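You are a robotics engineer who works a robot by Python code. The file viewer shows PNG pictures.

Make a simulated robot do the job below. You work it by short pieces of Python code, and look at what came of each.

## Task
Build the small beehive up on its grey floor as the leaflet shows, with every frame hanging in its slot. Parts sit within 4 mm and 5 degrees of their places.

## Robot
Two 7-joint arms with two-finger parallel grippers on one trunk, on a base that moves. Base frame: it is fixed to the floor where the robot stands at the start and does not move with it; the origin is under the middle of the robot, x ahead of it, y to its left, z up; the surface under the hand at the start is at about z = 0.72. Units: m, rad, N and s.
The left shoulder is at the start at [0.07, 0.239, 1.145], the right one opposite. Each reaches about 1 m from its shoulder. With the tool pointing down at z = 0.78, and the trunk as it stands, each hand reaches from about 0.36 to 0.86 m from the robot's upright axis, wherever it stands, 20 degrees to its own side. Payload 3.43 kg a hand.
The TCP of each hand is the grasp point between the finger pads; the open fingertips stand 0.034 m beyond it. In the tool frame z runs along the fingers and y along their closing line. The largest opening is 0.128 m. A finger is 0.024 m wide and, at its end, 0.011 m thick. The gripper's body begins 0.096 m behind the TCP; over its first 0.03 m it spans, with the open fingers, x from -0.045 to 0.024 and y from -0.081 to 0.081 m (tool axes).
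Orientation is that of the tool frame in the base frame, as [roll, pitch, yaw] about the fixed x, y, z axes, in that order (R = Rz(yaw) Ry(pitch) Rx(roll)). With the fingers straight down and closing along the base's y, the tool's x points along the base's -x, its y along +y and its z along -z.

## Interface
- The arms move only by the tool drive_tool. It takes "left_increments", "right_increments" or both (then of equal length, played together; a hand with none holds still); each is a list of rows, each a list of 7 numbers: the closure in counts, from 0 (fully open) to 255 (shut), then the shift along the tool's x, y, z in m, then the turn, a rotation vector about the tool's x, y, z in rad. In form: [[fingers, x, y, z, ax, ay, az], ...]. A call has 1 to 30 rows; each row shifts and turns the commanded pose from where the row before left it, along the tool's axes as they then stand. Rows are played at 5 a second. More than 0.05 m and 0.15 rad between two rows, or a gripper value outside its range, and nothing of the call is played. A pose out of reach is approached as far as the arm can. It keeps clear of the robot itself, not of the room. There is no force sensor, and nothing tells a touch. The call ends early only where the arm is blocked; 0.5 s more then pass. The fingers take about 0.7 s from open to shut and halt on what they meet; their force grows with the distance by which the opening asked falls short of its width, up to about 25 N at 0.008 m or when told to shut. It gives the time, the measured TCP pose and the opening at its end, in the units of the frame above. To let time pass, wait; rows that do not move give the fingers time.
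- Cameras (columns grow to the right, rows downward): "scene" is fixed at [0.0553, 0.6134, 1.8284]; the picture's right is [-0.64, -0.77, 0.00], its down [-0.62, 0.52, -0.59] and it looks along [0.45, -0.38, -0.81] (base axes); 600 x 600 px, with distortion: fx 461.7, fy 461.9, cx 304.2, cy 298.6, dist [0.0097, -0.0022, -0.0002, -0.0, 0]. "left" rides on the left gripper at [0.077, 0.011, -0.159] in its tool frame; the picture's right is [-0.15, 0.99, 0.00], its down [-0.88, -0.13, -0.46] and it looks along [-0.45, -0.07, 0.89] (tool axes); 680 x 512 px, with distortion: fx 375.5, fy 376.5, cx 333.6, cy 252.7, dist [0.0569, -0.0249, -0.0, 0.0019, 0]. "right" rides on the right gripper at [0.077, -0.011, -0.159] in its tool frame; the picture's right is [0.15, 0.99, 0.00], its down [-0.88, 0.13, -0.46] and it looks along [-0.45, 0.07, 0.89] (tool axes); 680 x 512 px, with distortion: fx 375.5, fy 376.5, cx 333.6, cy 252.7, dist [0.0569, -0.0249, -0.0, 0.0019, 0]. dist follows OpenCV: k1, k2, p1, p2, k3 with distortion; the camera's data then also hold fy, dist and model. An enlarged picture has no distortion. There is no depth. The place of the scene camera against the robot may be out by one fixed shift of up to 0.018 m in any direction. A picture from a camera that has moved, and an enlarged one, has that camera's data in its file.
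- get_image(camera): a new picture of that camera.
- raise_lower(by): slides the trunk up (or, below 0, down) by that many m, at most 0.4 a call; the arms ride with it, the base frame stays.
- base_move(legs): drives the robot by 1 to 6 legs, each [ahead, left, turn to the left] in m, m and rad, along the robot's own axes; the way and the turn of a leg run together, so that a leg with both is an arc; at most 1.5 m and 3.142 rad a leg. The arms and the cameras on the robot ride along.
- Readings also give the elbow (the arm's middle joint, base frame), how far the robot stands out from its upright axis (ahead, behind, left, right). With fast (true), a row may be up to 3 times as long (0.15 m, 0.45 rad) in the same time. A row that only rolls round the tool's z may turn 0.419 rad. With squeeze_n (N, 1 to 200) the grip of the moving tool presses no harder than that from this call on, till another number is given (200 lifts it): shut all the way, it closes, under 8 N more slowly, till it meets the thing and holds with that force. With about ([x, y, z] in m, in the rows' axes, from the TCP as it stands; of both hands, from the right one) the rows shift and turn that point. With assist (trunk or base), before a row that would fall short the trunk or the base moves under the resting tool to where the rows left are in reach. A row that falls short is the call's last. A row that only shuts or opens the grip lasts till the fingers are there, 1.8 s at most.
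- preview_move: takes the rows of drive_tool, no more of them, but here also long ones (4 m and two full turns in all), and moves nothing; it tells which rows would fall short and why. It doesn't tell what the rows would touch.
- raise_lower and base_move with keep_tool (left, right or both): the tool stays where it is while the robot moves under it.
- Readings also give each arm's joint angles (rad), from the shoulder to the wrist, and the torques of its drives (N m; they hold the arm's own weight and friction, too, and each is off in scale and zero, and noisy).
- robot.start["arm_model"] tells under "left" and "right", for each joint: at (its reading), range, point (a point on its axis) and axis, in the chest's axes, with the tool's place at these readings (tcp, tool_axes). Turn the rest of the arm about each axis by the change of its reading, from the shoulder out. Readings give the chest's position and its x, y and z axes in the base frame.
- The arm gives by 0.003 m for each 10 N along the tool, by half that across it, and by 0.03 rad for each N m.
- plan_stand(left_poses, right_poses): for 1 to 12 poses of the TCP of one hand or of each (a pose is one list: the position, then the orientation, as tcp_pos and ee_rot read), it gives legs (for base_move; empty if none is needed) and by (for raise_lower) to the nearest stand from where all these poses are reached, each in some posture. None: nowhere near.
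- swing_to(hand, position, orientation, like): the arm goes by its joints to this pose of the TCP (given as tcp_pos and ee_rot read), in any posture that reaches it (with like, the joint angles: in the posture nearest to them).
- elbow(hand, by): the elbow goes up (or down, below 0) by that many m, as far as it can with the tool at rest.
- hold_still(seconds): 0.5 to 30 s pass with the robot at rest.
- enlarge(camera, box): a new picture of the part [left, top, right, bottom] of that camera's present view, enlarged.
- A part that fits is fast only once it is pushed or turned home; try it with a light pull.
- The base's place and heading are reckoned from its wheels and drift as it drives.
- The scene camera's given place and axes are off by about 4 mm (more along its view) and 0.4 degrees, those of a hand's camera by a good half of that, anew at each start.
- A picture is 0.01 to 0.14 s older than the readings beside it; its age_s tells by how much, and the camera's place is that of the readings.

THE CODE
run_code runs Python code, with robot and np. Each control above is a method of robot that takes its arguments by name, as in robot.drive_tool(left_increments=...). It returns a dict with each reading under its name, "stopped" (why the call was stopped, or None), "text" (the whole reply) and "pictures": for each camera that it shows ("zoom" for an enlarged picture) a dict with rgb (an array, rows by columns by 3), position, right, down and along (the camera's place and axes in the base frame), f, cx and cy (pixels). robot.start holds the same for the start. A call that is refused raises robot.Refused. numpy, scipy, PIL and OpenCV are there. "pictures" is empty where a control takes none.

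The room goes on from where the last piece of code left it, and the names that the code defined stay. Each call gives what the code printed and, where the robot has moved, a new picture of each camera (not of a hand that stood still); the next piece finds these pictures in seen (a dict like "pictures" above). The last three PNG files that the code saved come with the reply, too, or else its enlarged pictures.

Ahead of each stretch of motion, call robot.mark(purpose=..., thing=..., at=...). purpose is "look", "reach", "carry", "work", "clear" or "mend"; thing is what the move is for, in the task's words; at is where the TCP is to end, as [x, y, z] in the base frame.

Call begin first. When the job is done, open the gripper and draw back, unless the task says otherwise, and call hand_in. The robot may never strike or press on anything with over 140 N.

Request:
begin()

```text
The code runs in /workdir/runs/start0.
t: 0.0
left_tcp_pos: [0.6385, 0.2861, 1.0168]
left_ee_rot: [-3.141, -0.002, 3.14]
left_grip_width: 0.1279
left_joint angles: [1.431, 0.714, -1.038, 1.635, 1.482, -2.012, 0.871]
left_joint torques: [26.59, 1.43, 8.96, 1.8, -0.07, 0.09, 0.09]
left_elbow: [0.41, 0.4989, 1.11]
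right_tcp_pos: [0.474, -0.2215, 1.1026]
right_ee_rot: [3.14, -0.001, 3.141]
right_grip_width: 0.1282
right_joint angles: [1.651, 0.759, -1.068, 2.1, -1.215, 2.009, -1.705]
right_joint torques: [20.72, 0.82, 8.48, -1.83, 0.04, 0.11, 0.11]
right_elbow: [0.3976, -0.5136, 1.1866]
trunk travel left (down, up): [-0.625, 0.315]
robot x, y, heading: [0.0027, 0.001, 0.001]
stands out: [0.695, 0.299, 0.586, 0.595]
chest position: [0.0048, 0.0, 1.1444]
chest axes: [[1.0, 0.0, -0.0042], [0.0, 1.0, -0.0001], [0.0042, 0.0001, 1.0]]
at 0 s; pictures: scene, right, left
```

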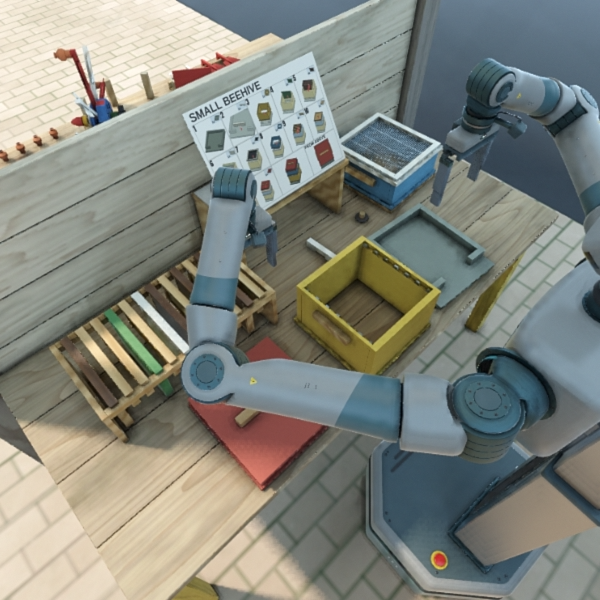

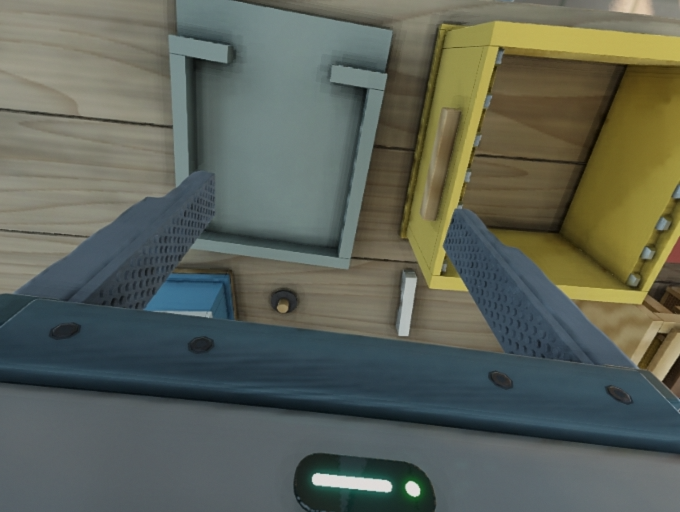

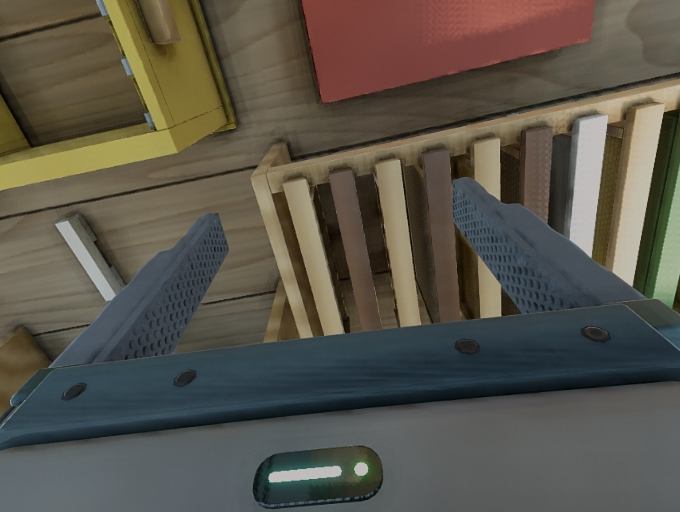

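```python
from PIL import Image
import cv2
print(robot.start.keys())
r=robot.enlarge(camera="scene",box=[175,45,355,225])
print(r.keys()); z=r['pictures']['zoom']; print({k:(v if k!='rgb' else v.shape) for k,v in z.items()})
Image.fromarray(z['rgb']).save('leaf.png')
print(robot.start['arm_model'])
```

```text
dict_keys(['stopped', 'text', 't', 'left_tcp_pos', 'left_ee_rot', 'left_grip_width', 'left_joint angles', 'left_joint torques', 'left_elbow', 'right_tcp_pos', 'right_ee_rot', 'right_grip_width', 'right_joint angles', 'right_joint torques', 'right_elbow', 'trunk travel left (down, up)', 'robot x, y, heading', 'stands out', 'chest position', 'chest axes', 'pictures', 'arm_model'])
dict_keys(['stopped', 'text', '3.34 times; it has an f, cx and cy of its own', 'pictures'])
{'position': array([0.0553, 0.6134, 1.8284]), 'right': array([-0.642 , -0.7667,  0.    ]), 'down': array([-0.6195,  0.5188, -0.5891]), 'along': array([ 0.4516, -0.3782, -0.8081]), 'f': 1540.4, 'cx': 430.5, 'cy': 844.0, 'age_s': 0.099, 'rgb': (600, 600, 3)}
{'left': {'at': [1.43082, 0.71419, -1.03899, 1.63468, 1.48109, -2.01236, 0.87109], 'range': [[-1.15192, 2.96706], [-0.40143, 2.56563], [-2.56563, 2.56563], [0.03491, 2.51327], [-2.86234, 2.86234], [-2.00713, 2.00713], [-3.00197, 3.00197]], 'point': [[0.0651, 0.1632, 0.0007], [0.0651, 0.2393, 0.0007], [0.1614, 0.3235, -0.0125], [0.4064, 0.4987, -0.0292], [0.4944, 0.4441, 0.0148], [0.6269, 0.2858, 0.1136], [0.6273, 0.2858, 0.0586]], 'axis': [[0.0, -1.0, -0.0001], [0.1354, -0.0001, 0.9908], [-0.7487, -0.655, 0.1022], [0.2124, -0.3831, -0.899], [-0.5789, 0.6918, -0.4316], [-0.7651, -0.6439, -0.006], [-0.0075, -0.0003, 1.0]], 'slides': [False, False, False, False, False, False, False], 'tcp': [0.6287, 0.2859, -0.1224], 'tool_axes': [[-1.0, 0.0, -0.0075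], [0.0, 1.0, 0.0003], [0.0075, 0.0003, -1.0]]}, 'right': {'at': [1.65161, 0.75852, -1.06832, 2.1005, -1.21475, 2.00905, -1.70484], 'range': [[-1.15192, 2.96706], [-0.40143, 2.56563], [-2.56563, 2.56563], [0.03491, 2.51327], [-2.86234, 2.86234], [-2.00713, 2.00713], [-3.00197, 3.00197]], 'point': [[0.0651, -0.1634, 0.0006], [0.0651, -0.2395, 0.0006], [0.1581, -0.328, 0.0085], [0.3932, -0.5135, 0.0443], [0.4355, -0.4258, 0.1009], [0.4624, -0.2206, 0.1986], [0.4628, -0.2205, 0.1436]], 'axis': [[0.0, -1.0, -0.0001], [0.085, 0.0001, -0.9964], [0.7232, -0.6879, 0.0616], [-0.4045, -0.3496, 0.8451], [0.1177, 0.8965, 0.4272], [-0.9911, 0.1333, -0.0068], [0.0071, 0.0022, -1.0]], 'slides': [False, False, False, False, False, False, False], 'tcp': [0.4641, -0.2201, -0.0374], 'tool_axes': [[-1.0, -0.0003, -0.0071], [-0.0003, 1.0, 0.0022], [0.0071, 0.0022, -1.0]]}}
at 0 s; pictures: leaf.png
```

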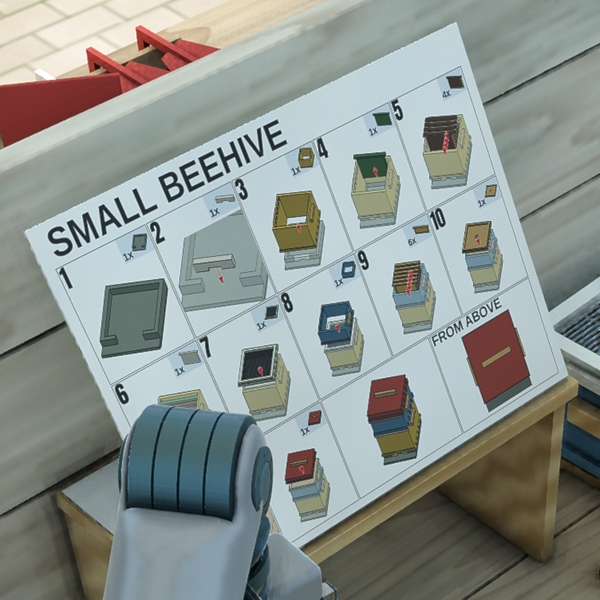

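```python
def zoom(cam,box,name=None,scale=1):
    r=robot.enlarge(camera=cam,box=[int(b) for b in box]); z=r['pictures']['zoom']
    if name:
        im=Image.fromarray(z['rgb'])
        if scale!=1: im=im.resize((int(im.width*scale),int(im.height*scale)),Image.LANCZOS)
        im.save(name)
    return z
z1=zoom('scene',[185,85,285,185],'a.png',1.7)
z2=zoom('scene',[245,50,345,150],'b.png',1.7)
z3=zoom('scene',[245,115,345,215],'c.png',1.7)
```

```text
at 0 s; pictures: a.png, b.png, c.png
```

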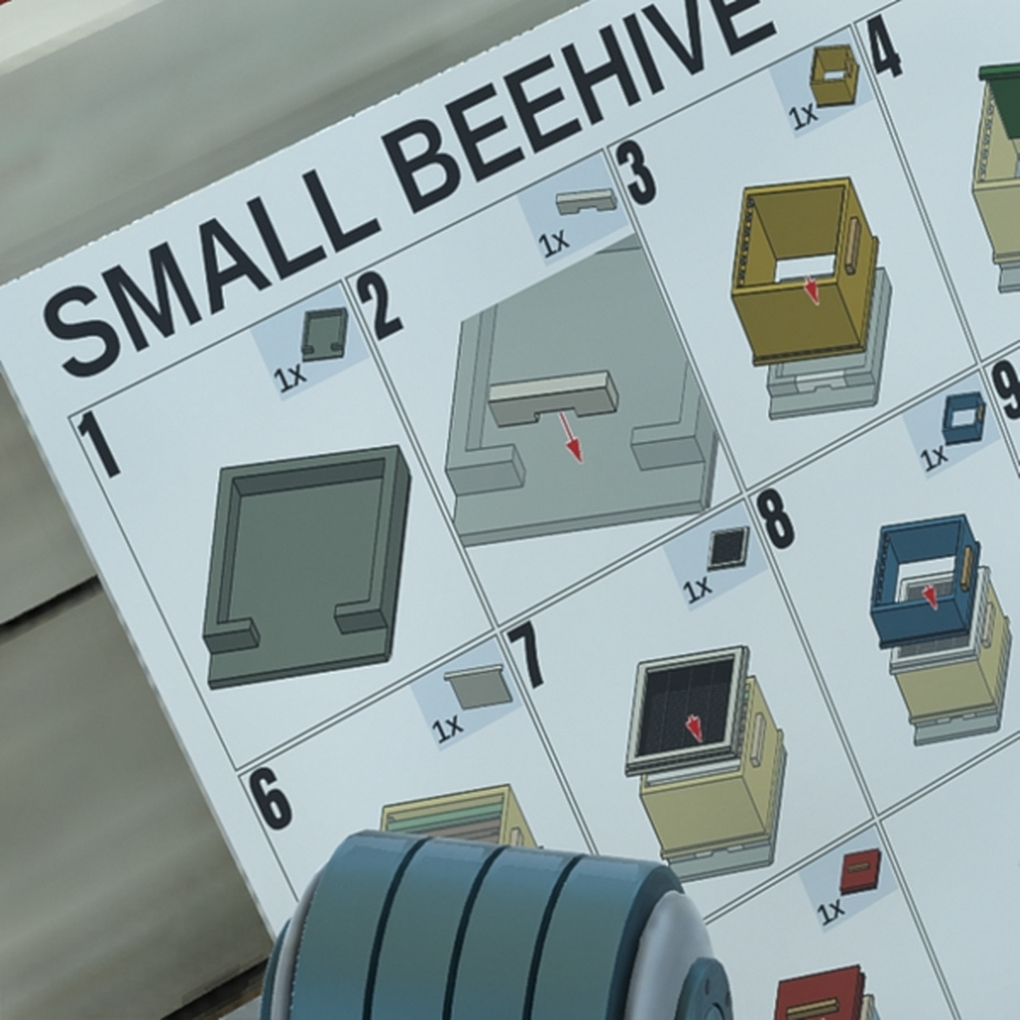

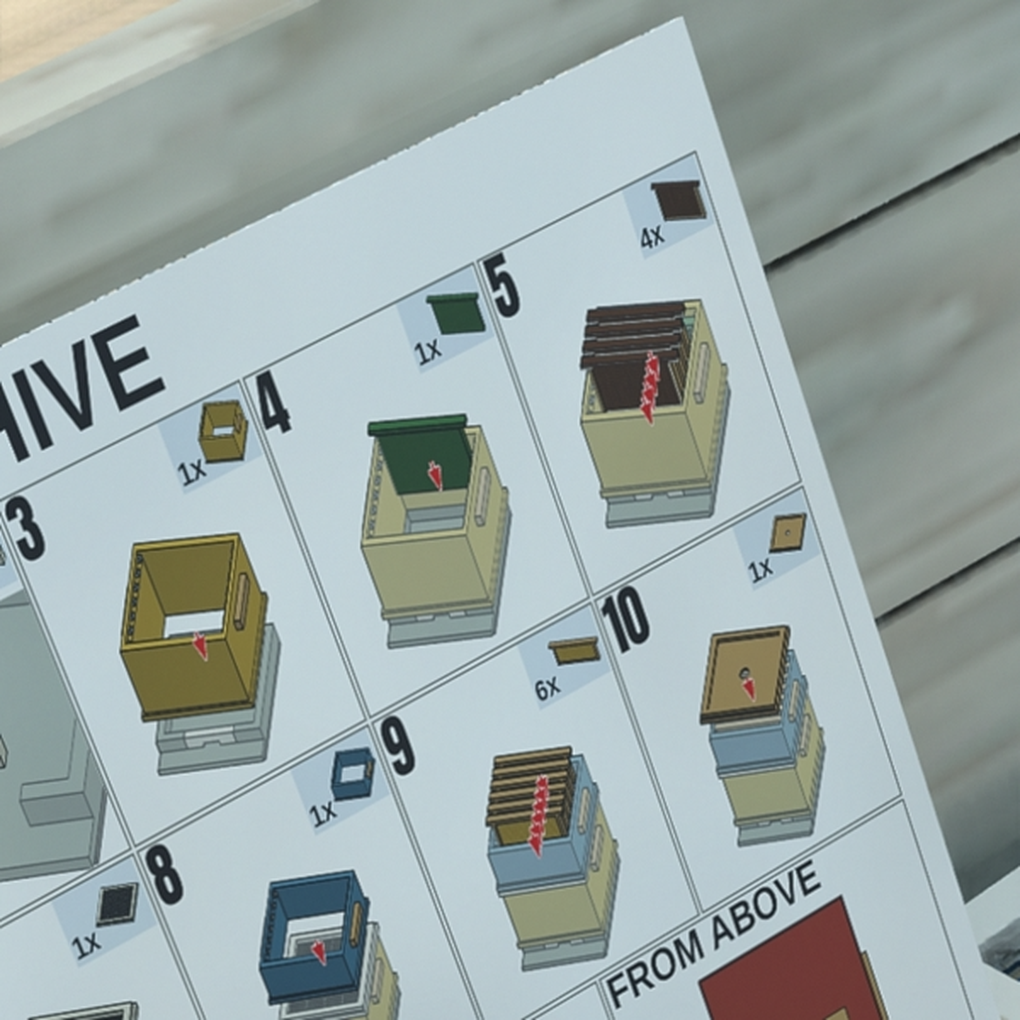

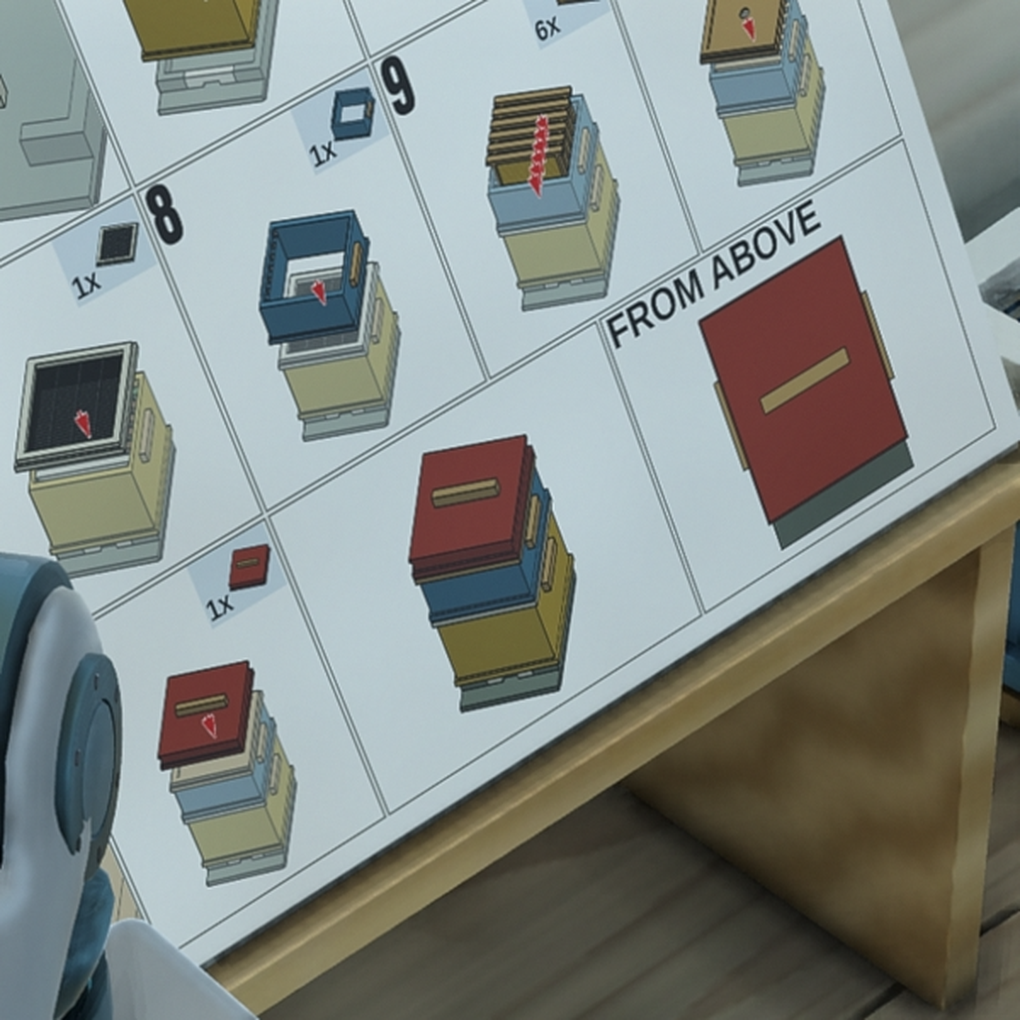

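```python
z1=zoom('scene',[330,100,450,220],'a.png',1.7)
z2=zoom('scene',[285,200,505,420],'b.png',1.7)
z3=zoom('scene',[40,230,300,490],'c.png',1.7)
```

```text
at 0 s; pictures: a.png, b.png, c.png
```

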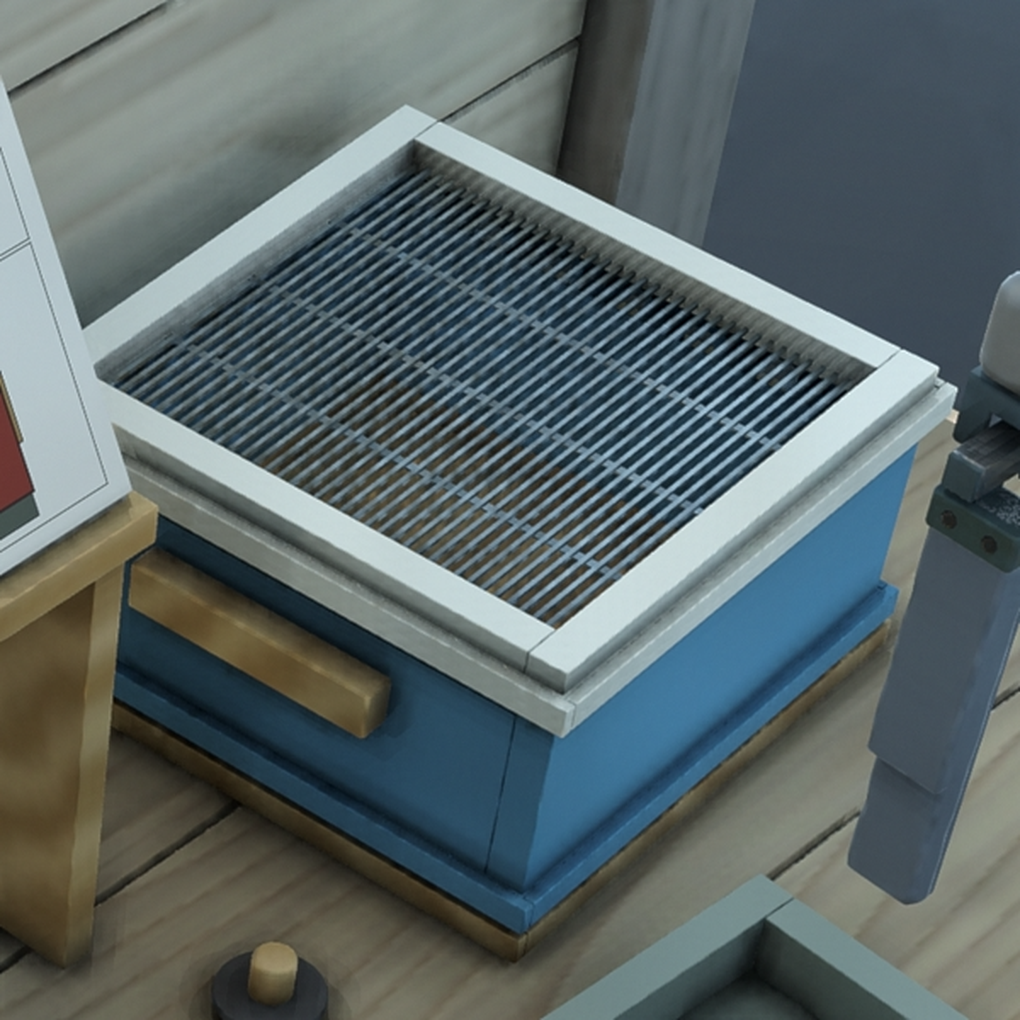

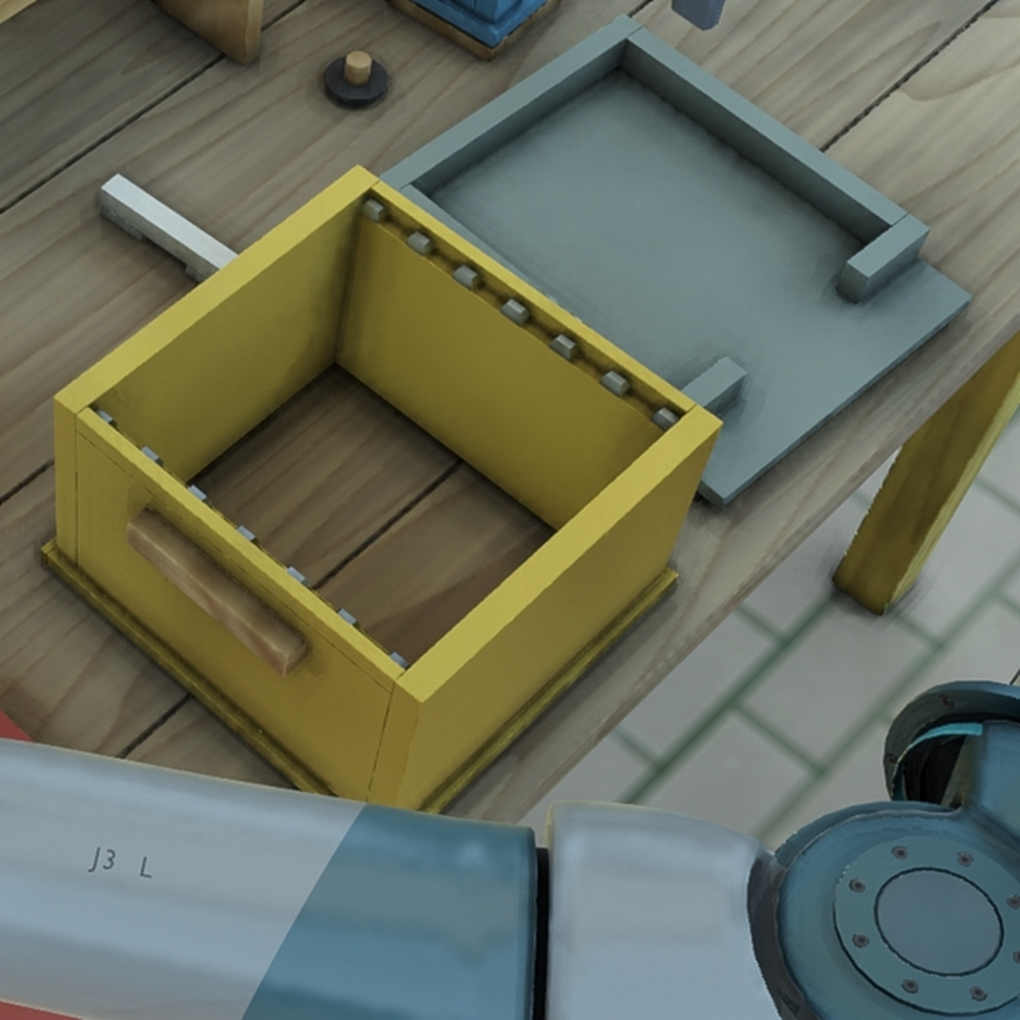

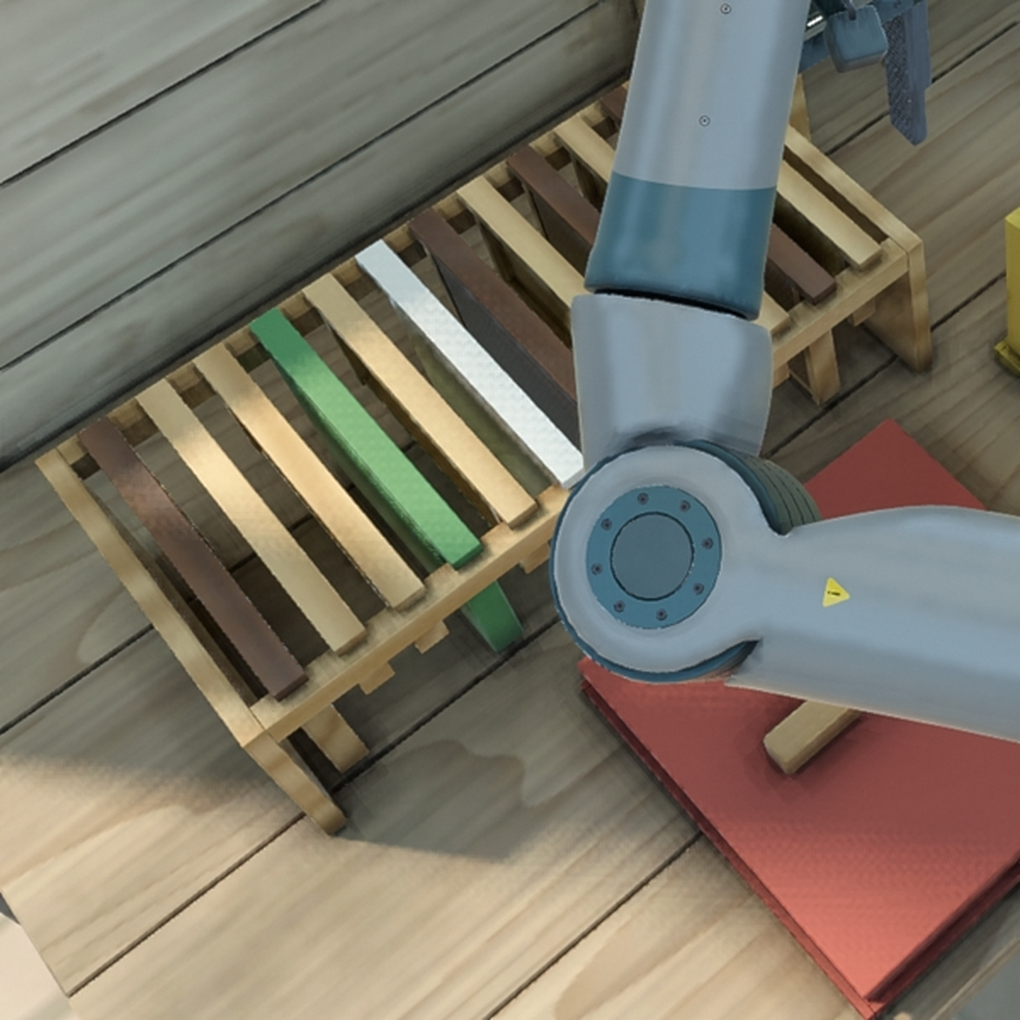

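```python
S0=robot.start['pictures']
for k,v in S0.items(): print(k,{a:(b if a!='rgb' else b.shape) for a,b in v.items()})
z1=zoom('right',[140,0,420,280],'a.png',1.5)
z2=zoom('right',[390,10,680,345],'b.png',1.5)
z3=zoom('left',[0,0,340,340],'c.png',1.5)
for z in (z1,z2,z3): print({a:(b if a!='rgb' else b.shape) for a,b in z.items()})
```

```text
scene {'position': array([0.0553, 0.6134, 1.8284]), 'right': array([-0.642 , -0.7667,  0.    ]), 'down': array([-0.6195,  0.5188, -0.5891]), 'along': array([ 0.4516, -0.3782, -0.8081]), 'f': 461.7, 'cx': 304.2, 'cy': 298.6, 'fy': 461.9, 'dist': array([ 0.0097, -0.0022, -0.0002, -0.    ,  0.    ]), 'model': 'radial', 'age_s': 0.099, 'rgb': (600, 600, 3)}
right {'position': array([ 0.397 , -0.2322,  1.2632]), 'right': array([-0.1479,  0.989 ,  0.0018]), 'down': array([0.8805, 0.1309, 0.4556]), 'along': array([ 0.4504,  0.0689, -0.8902]), 'f': 375.5, 'cx': 333.6, 'cy': 252.7, 'fy': 376.5, 'dist': array([ 0.0569, -0.0249, -0.    ,  0.0019,  0.    ]), 'model': 'radial', 'age_s': 0.09, 'rgb': (512, 680, 3)}
left {'position': array([0.5609, 0.2986, 1.1755]), 'right': array([1.48e-01, 9.89e-01, 7.00e-04]), 'down': array([ 0.8812, -0.1321,  0.4539]), 'along': array([ 0.4489, -0.0665, -0.8911]), 'f': 375.5, 'cx': 333.6, 'cy': 252.7, 'fy': 376.5, 'dist': array([ 0.0569, -0.0249, -0.    ,  0.0019,  0.    ]), 'model': 'radial', 'age_s': 0.118, 'rgb': (512, 680, 3)}
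{'position': array([ 0.397 , -0.2322,  1.2632]), 'right': array([-0.1479,  0.989 ,  0.0018]), 'down': array([0.8805, 0.1309, 0.4556]), 'along': array([ 0.4504,  0.0689, -0.8902]), 'f': 702.5, 'cx': 438.6, 'cy': 462.2, 'age_s': 0.09, 'rgb': (513, 680, 3)}
{'position': array([ 0.397 , -0.2322,  1.2632]), 'right': array([-0.1479,  0.989 ,  0.0018]), 'down': array([0.8805, 0.1309, 0.4556]), 'along': array([ 0.4504,  0.0689, -0.8902]), 'f': 585.9, 'cx': 153.8, 'cy': 370.1, 'age_s': 0.09, 'rgb': (513, 680, 3)}
{'position': array([0.5609, 0.2986, 1.1755]), 'right': array([1.48e-01, 9.89e-01, 7.00e-04]), 'down': array([ 0.8812, -0.1321,  0.4539]), 'along': array([ 0.4489, -0.0665, -0.8911]), 'f': 577.1, 'cx': 518.1, 'cy': 379.7, 'age_s': 0.118, 'rgb': (513, 680, 3)}
at 0 s; pictures: a.png, b.png, c.png
```

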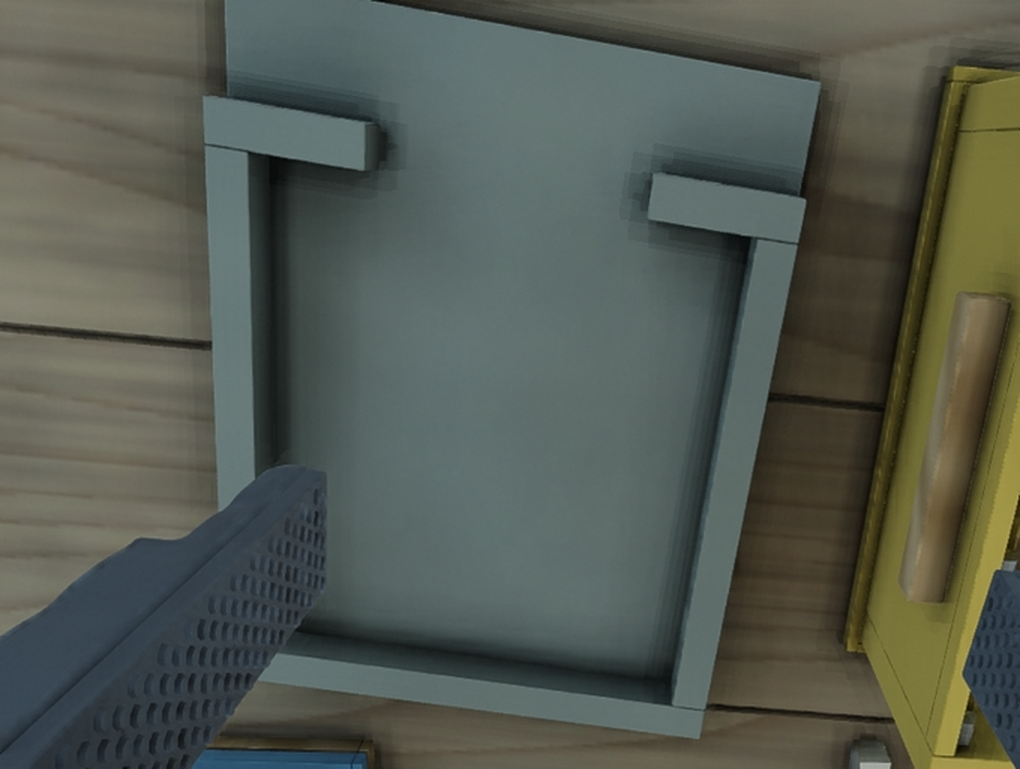

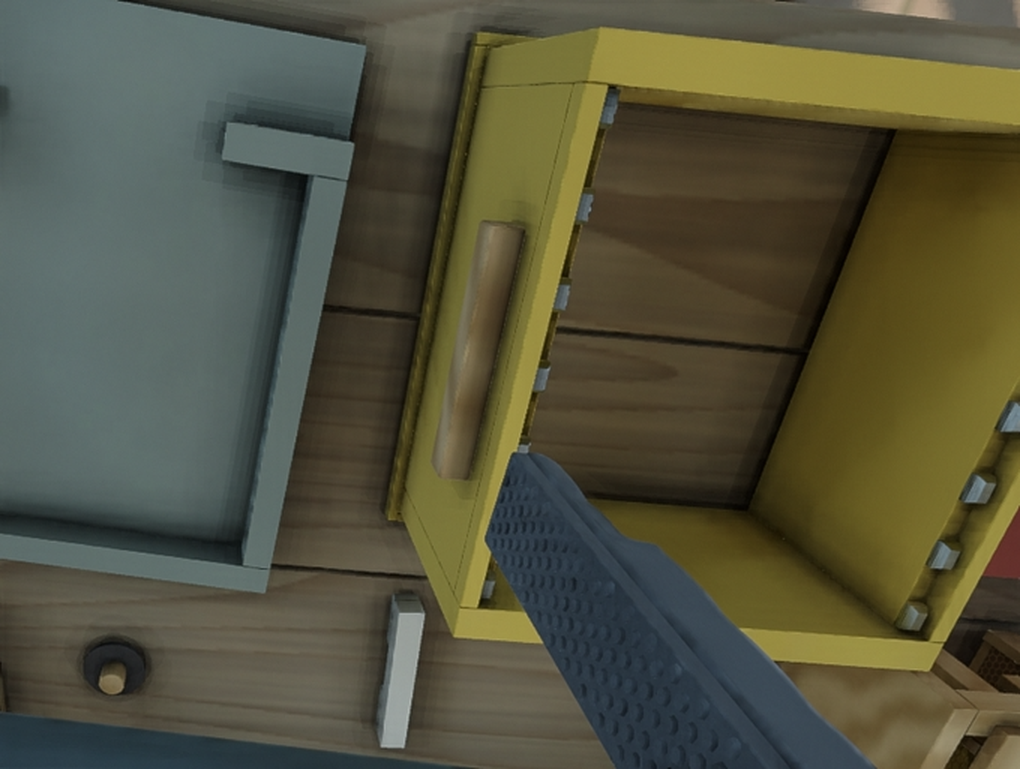

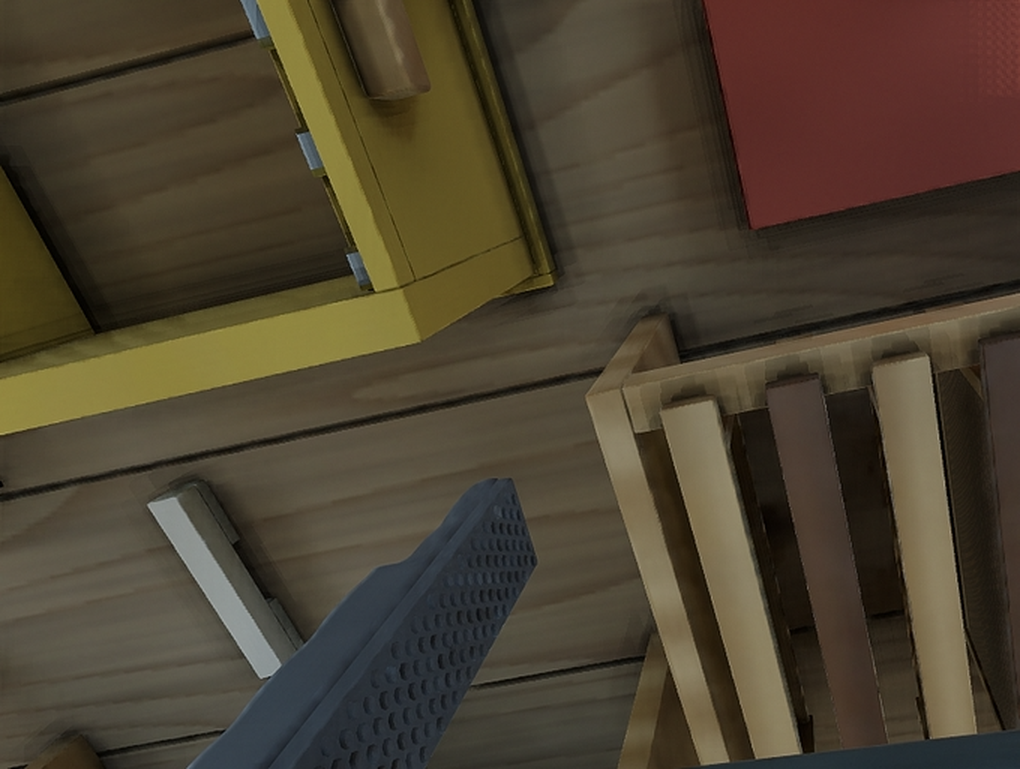

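```python
from scipy.spatial.transform import Rotation as Rot
from scipy.optimize import least_squares
np.set_printoptions(precision=4,suppress=True,linewidth=160)
def cR(c): 
    M=np.array([c['right'],c['down'],c['along']],float); U,_,V=np.linalg.svd(M); return U@V
def proj(c,P):
    P=np.asarray(P,float); q=(P-np.array(c['position']))@cR(c).T
    x=q[...,0]/q[...,2]; y=q[...,1]/q[...,2]
    if 'dist' in c:
        k1,k2,p1,p2,k3=c['dist']; r2=x*x+y*y; g=1+k1*r2+k2*r2*r2+k3*r2**3
        x,y=x*g+2*p1*x*y+p2*(r2+2*x*x), y*g+p1*(r2+2*y*y)+2*p2*x*y
    return np.stack([c['f']*x+c['cx'],c.get('fy',c['f'])*y+c['cy']],-1)
def ray(c,uv,s=1):
    u=(uv[0]+.5)/s-.5; v=(uv[1]+.5)/s-.5
    if 'dist' in c:
        K=np.array([[c['f'],0,c['cx']],[0,c['fy'],c['cy']],[0,0,1]])
        x,y=cv2.undistortPoints(np.array([[[u,v]]],float),K,np.array(c['dist'],float))[0,0]
    else: x=(u-c['cx'])/c['f']; y=(v-c['cy'])/c['f']
    d=np.array([x,y,1])@cR(c); return np.array(c['position'],float),d/np.linalg.norm(d)
def atz(c,uv,z,s=1):
    o,d=ray(c,uv,s); return o+d*(z-o[2])/d[2]
def tri(*obs):
    A=np.zeros((3,3));b=np.zeros(3);rs=[ray(*o) for o in obs]
    for o,d in rs:
        M=np.eye(3)-np.outer(d,d);A+=M;b+=M@o
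    p=np.linalg.solve(A,b)
    return p,np.array([np.linalg.norm(np.cross(p-o,d)) for o,d in rs])
R1,R2,L1=z1,z2,z3
SB=zoom('scene',[285,200,505,420]); SA=zoom('scene',[330,100,450,220]); SC=zoom('scene',[40,230,300,490])
# yellow box top corners
print('Y far-right',tri((SB,(360,165),1.7),(R2,(453,637),1.5)))
print('Y near-right',tri((SB,(722,423),1.7),(R2,(600,28),1.5)))
print('Y far-left',tri((SB,(54,397),1.7),(R2,(932,670),1.5)),tri((R2,(932,670),1.5),(L1,(420,343),1.5)),tri((SB,(54,397),1.7),(L1,(420,343),1.5)))
print('block',tri((R2,(397,614),1.5),(L1,(148,504),1.5)),tri((R2,(380,746),1.5),(SB,(118,174),1.7)),tri((R2,(403,747),1.5),(SB,(101,187),1.7)))
print('floor near right rim',tri((SB,(929,229),1.7),(R1,(204,96),1.5)))
print('floor near left board',tri((SB,(723,499),1.7),(R1,(820,82),1.5)))
print('floor stub',tri((SB,(869,276),1.7),(R1,(365,121),1.5)),tri((SB,(748,374),1.7),(R1,(652,173),1.5)))
print('plug',tri((SB,(359,61),1.7),(R2,(112,684),1.5)))
```

```text
Y far-right (array([ 0.6272, -0.0845,  0.892 ]), array([0.0116, 0.0116]))
Y near-right (array([ 0.3623, -0.1019,  0.9006]), array([0.0097, 0.0097]))
Y far-left (array([0.61  , 0.166 , 0.8917]), array([0.0112, 0.0112])) (array([0.6049, 0.1709, 0.8811]), array([0.0018, 0.0018])) (array([0.5988, 0.1872, 0.9306]), array([0.0043, 0.0043]))
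block (array([ 0.6917, -0.0699,  0.7359]), array([0.0005, 0.0005])) (array([ 0.8161, -0.0573,  0.7472]), array([0.0135, 0.0135])) (array([ 0.8138, -0.0401,  0.7479]), array([0.0135, 0.0135]))
floor near right rim (array([ 0.4115, -0.3975,  0.8083]), array([0.0101, 0.0101]))
floor near left board (array([ 0.3706, -0.1649,  0.7618]), array([0.0107, 0.0107]))
floor stub (array([ 0.4117, -0.339 ,  0.8043]), array([0.0106, 0.0106])) (array([ 0.4136, -0.2287,  0.7902]), array([0.0106, 0.0106]))
plug (array([ 0.7895, -0.2618,  0.7471]), array([0.0138, 0.0138]))
at 0 s; pictures: 012_zoom.png, 013_zoom.png, 014_zoom.png
```

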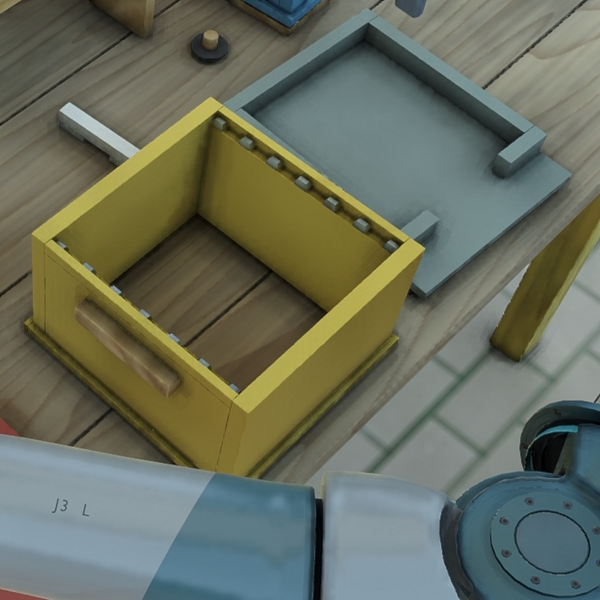

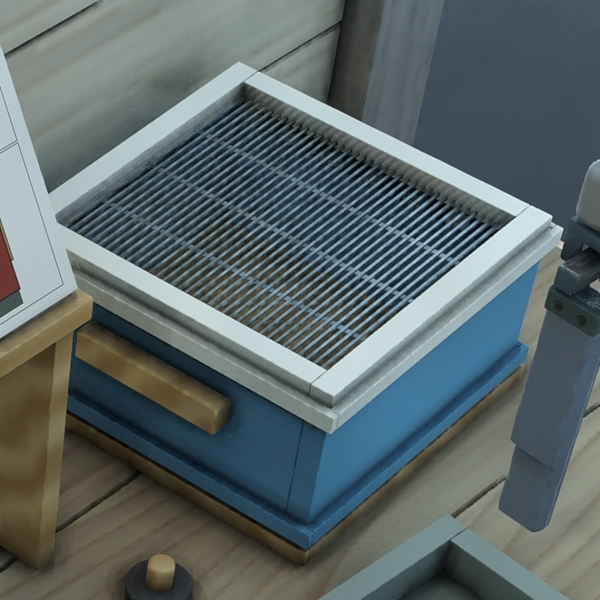

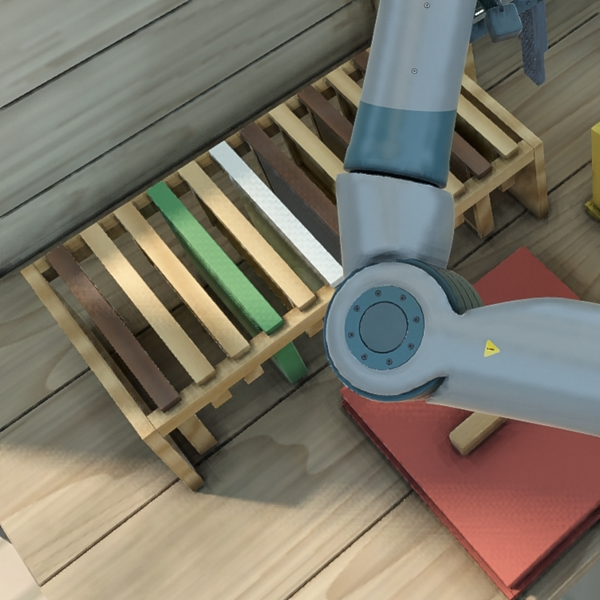

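```python
import time
def snap(cam,box=None,n=(2,2),k=None):
    W,H=(600,600) if cam=='scene' else (680,512)
    f0,cx0,cy0=(461.7,304.2,298.6) if cam=='scene' else (375.5,333.6,252.7)
    if box is None: box=[0,0,W,H if cam=='scene' else 380]
    xs=np.linspace(box[0],box[2],n[0]+1); ys=np.linspace(box[1],box[3],n[1]+1)
    zs=[]
    for i in range(n[0]):
        for j in range(n[1]):
            zs.append(zoom(cam,[max(0,xs[i]-6),max(0,ys[j]-6),min(W,xs[i+1]+6),min(H,ys[j+1]+6)]))
    if k is None: k=round(zs[0]['f']/f0*2)/2
    f=f0*k; cx=(cx0-box[0])*k; cy=(cy0-box[1])*k
    w=int((box[2]-box[0])*k); h=int((box[3]-box[1])*k)
    U,V=np.meshgrid(np.arange(w),np.arange(h)); X=(U-cx)/f; Y=(V-cy)/f
    acc=np.zeros((h,w,3));ws=np.zeros((h,w))
    for z in zs:
        mu=(X*z['f']+z['cx']).astype(np.float32); mv=(Y*z['f']+z['cy']).astype(np.float32)
        hh,ww=z['rgb'].shape[:2]
        wt=np.clip(np.minimum(np.minimum(mu,ww-1-mu),np.minimum(mv,hh-1-mv)),0,30)
        acc+=cv2.remap(z['rgb'],mu,mv,cv2.INTER_CUBIC)*wt[...,None]; ws+=wt
    out={a:zs[0][a] for a in('position','right','down','along')}
    out.update(f=f,cx=cx,cy=cy,rgb=(acc/np.maximum(ws,1e-6)[...,None]).clip(0,255).astype(np.uint8),cam=cam)
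    return out
t=time.time()
PS0=snap('scene',[20,40,560,520],(4,4)); print(time.time()-t,PS0['rgb'].shape)
PR0=snap('right',None,(4,3)); PL0=snap('left',None,(4,3)); print(time.time()-t,PR0['rgb'].shape)
def show(p,name,box=None,w=1100,gain=1):
    im=p['rgb'] if isinstance(p,dict) else p
    if box is not None: im=im[max(0,int(box[1])):int(box[3]),max(0,int(box[0])):int(box[2])]
    s=w/max(im.shape[:2])
    im=cv2.resize(im,None,fx=s,fy=s,interpolation=cv2.INTER_AREA if s<1 else cv2.INTER_CUBIC)
    Image.fromarray((im*float(gain)).clip(0,255).astype(np.uint8)).save(name); return s
print(show(PS0,'a.png',w=1400),show(PR0,'b.png',w=1400,gain=1.3),show(PL0,'c.png',w=1400,gain=1.3))
```

```text
21.620193004608154 (1920, 2160, 3)
118.91253685951233 (1520, 2720, 3)
0.6481481481481481 0.5147058823529411 0.5147058823529411
at 0 s; pictures: a.png, b.png, c.png
```

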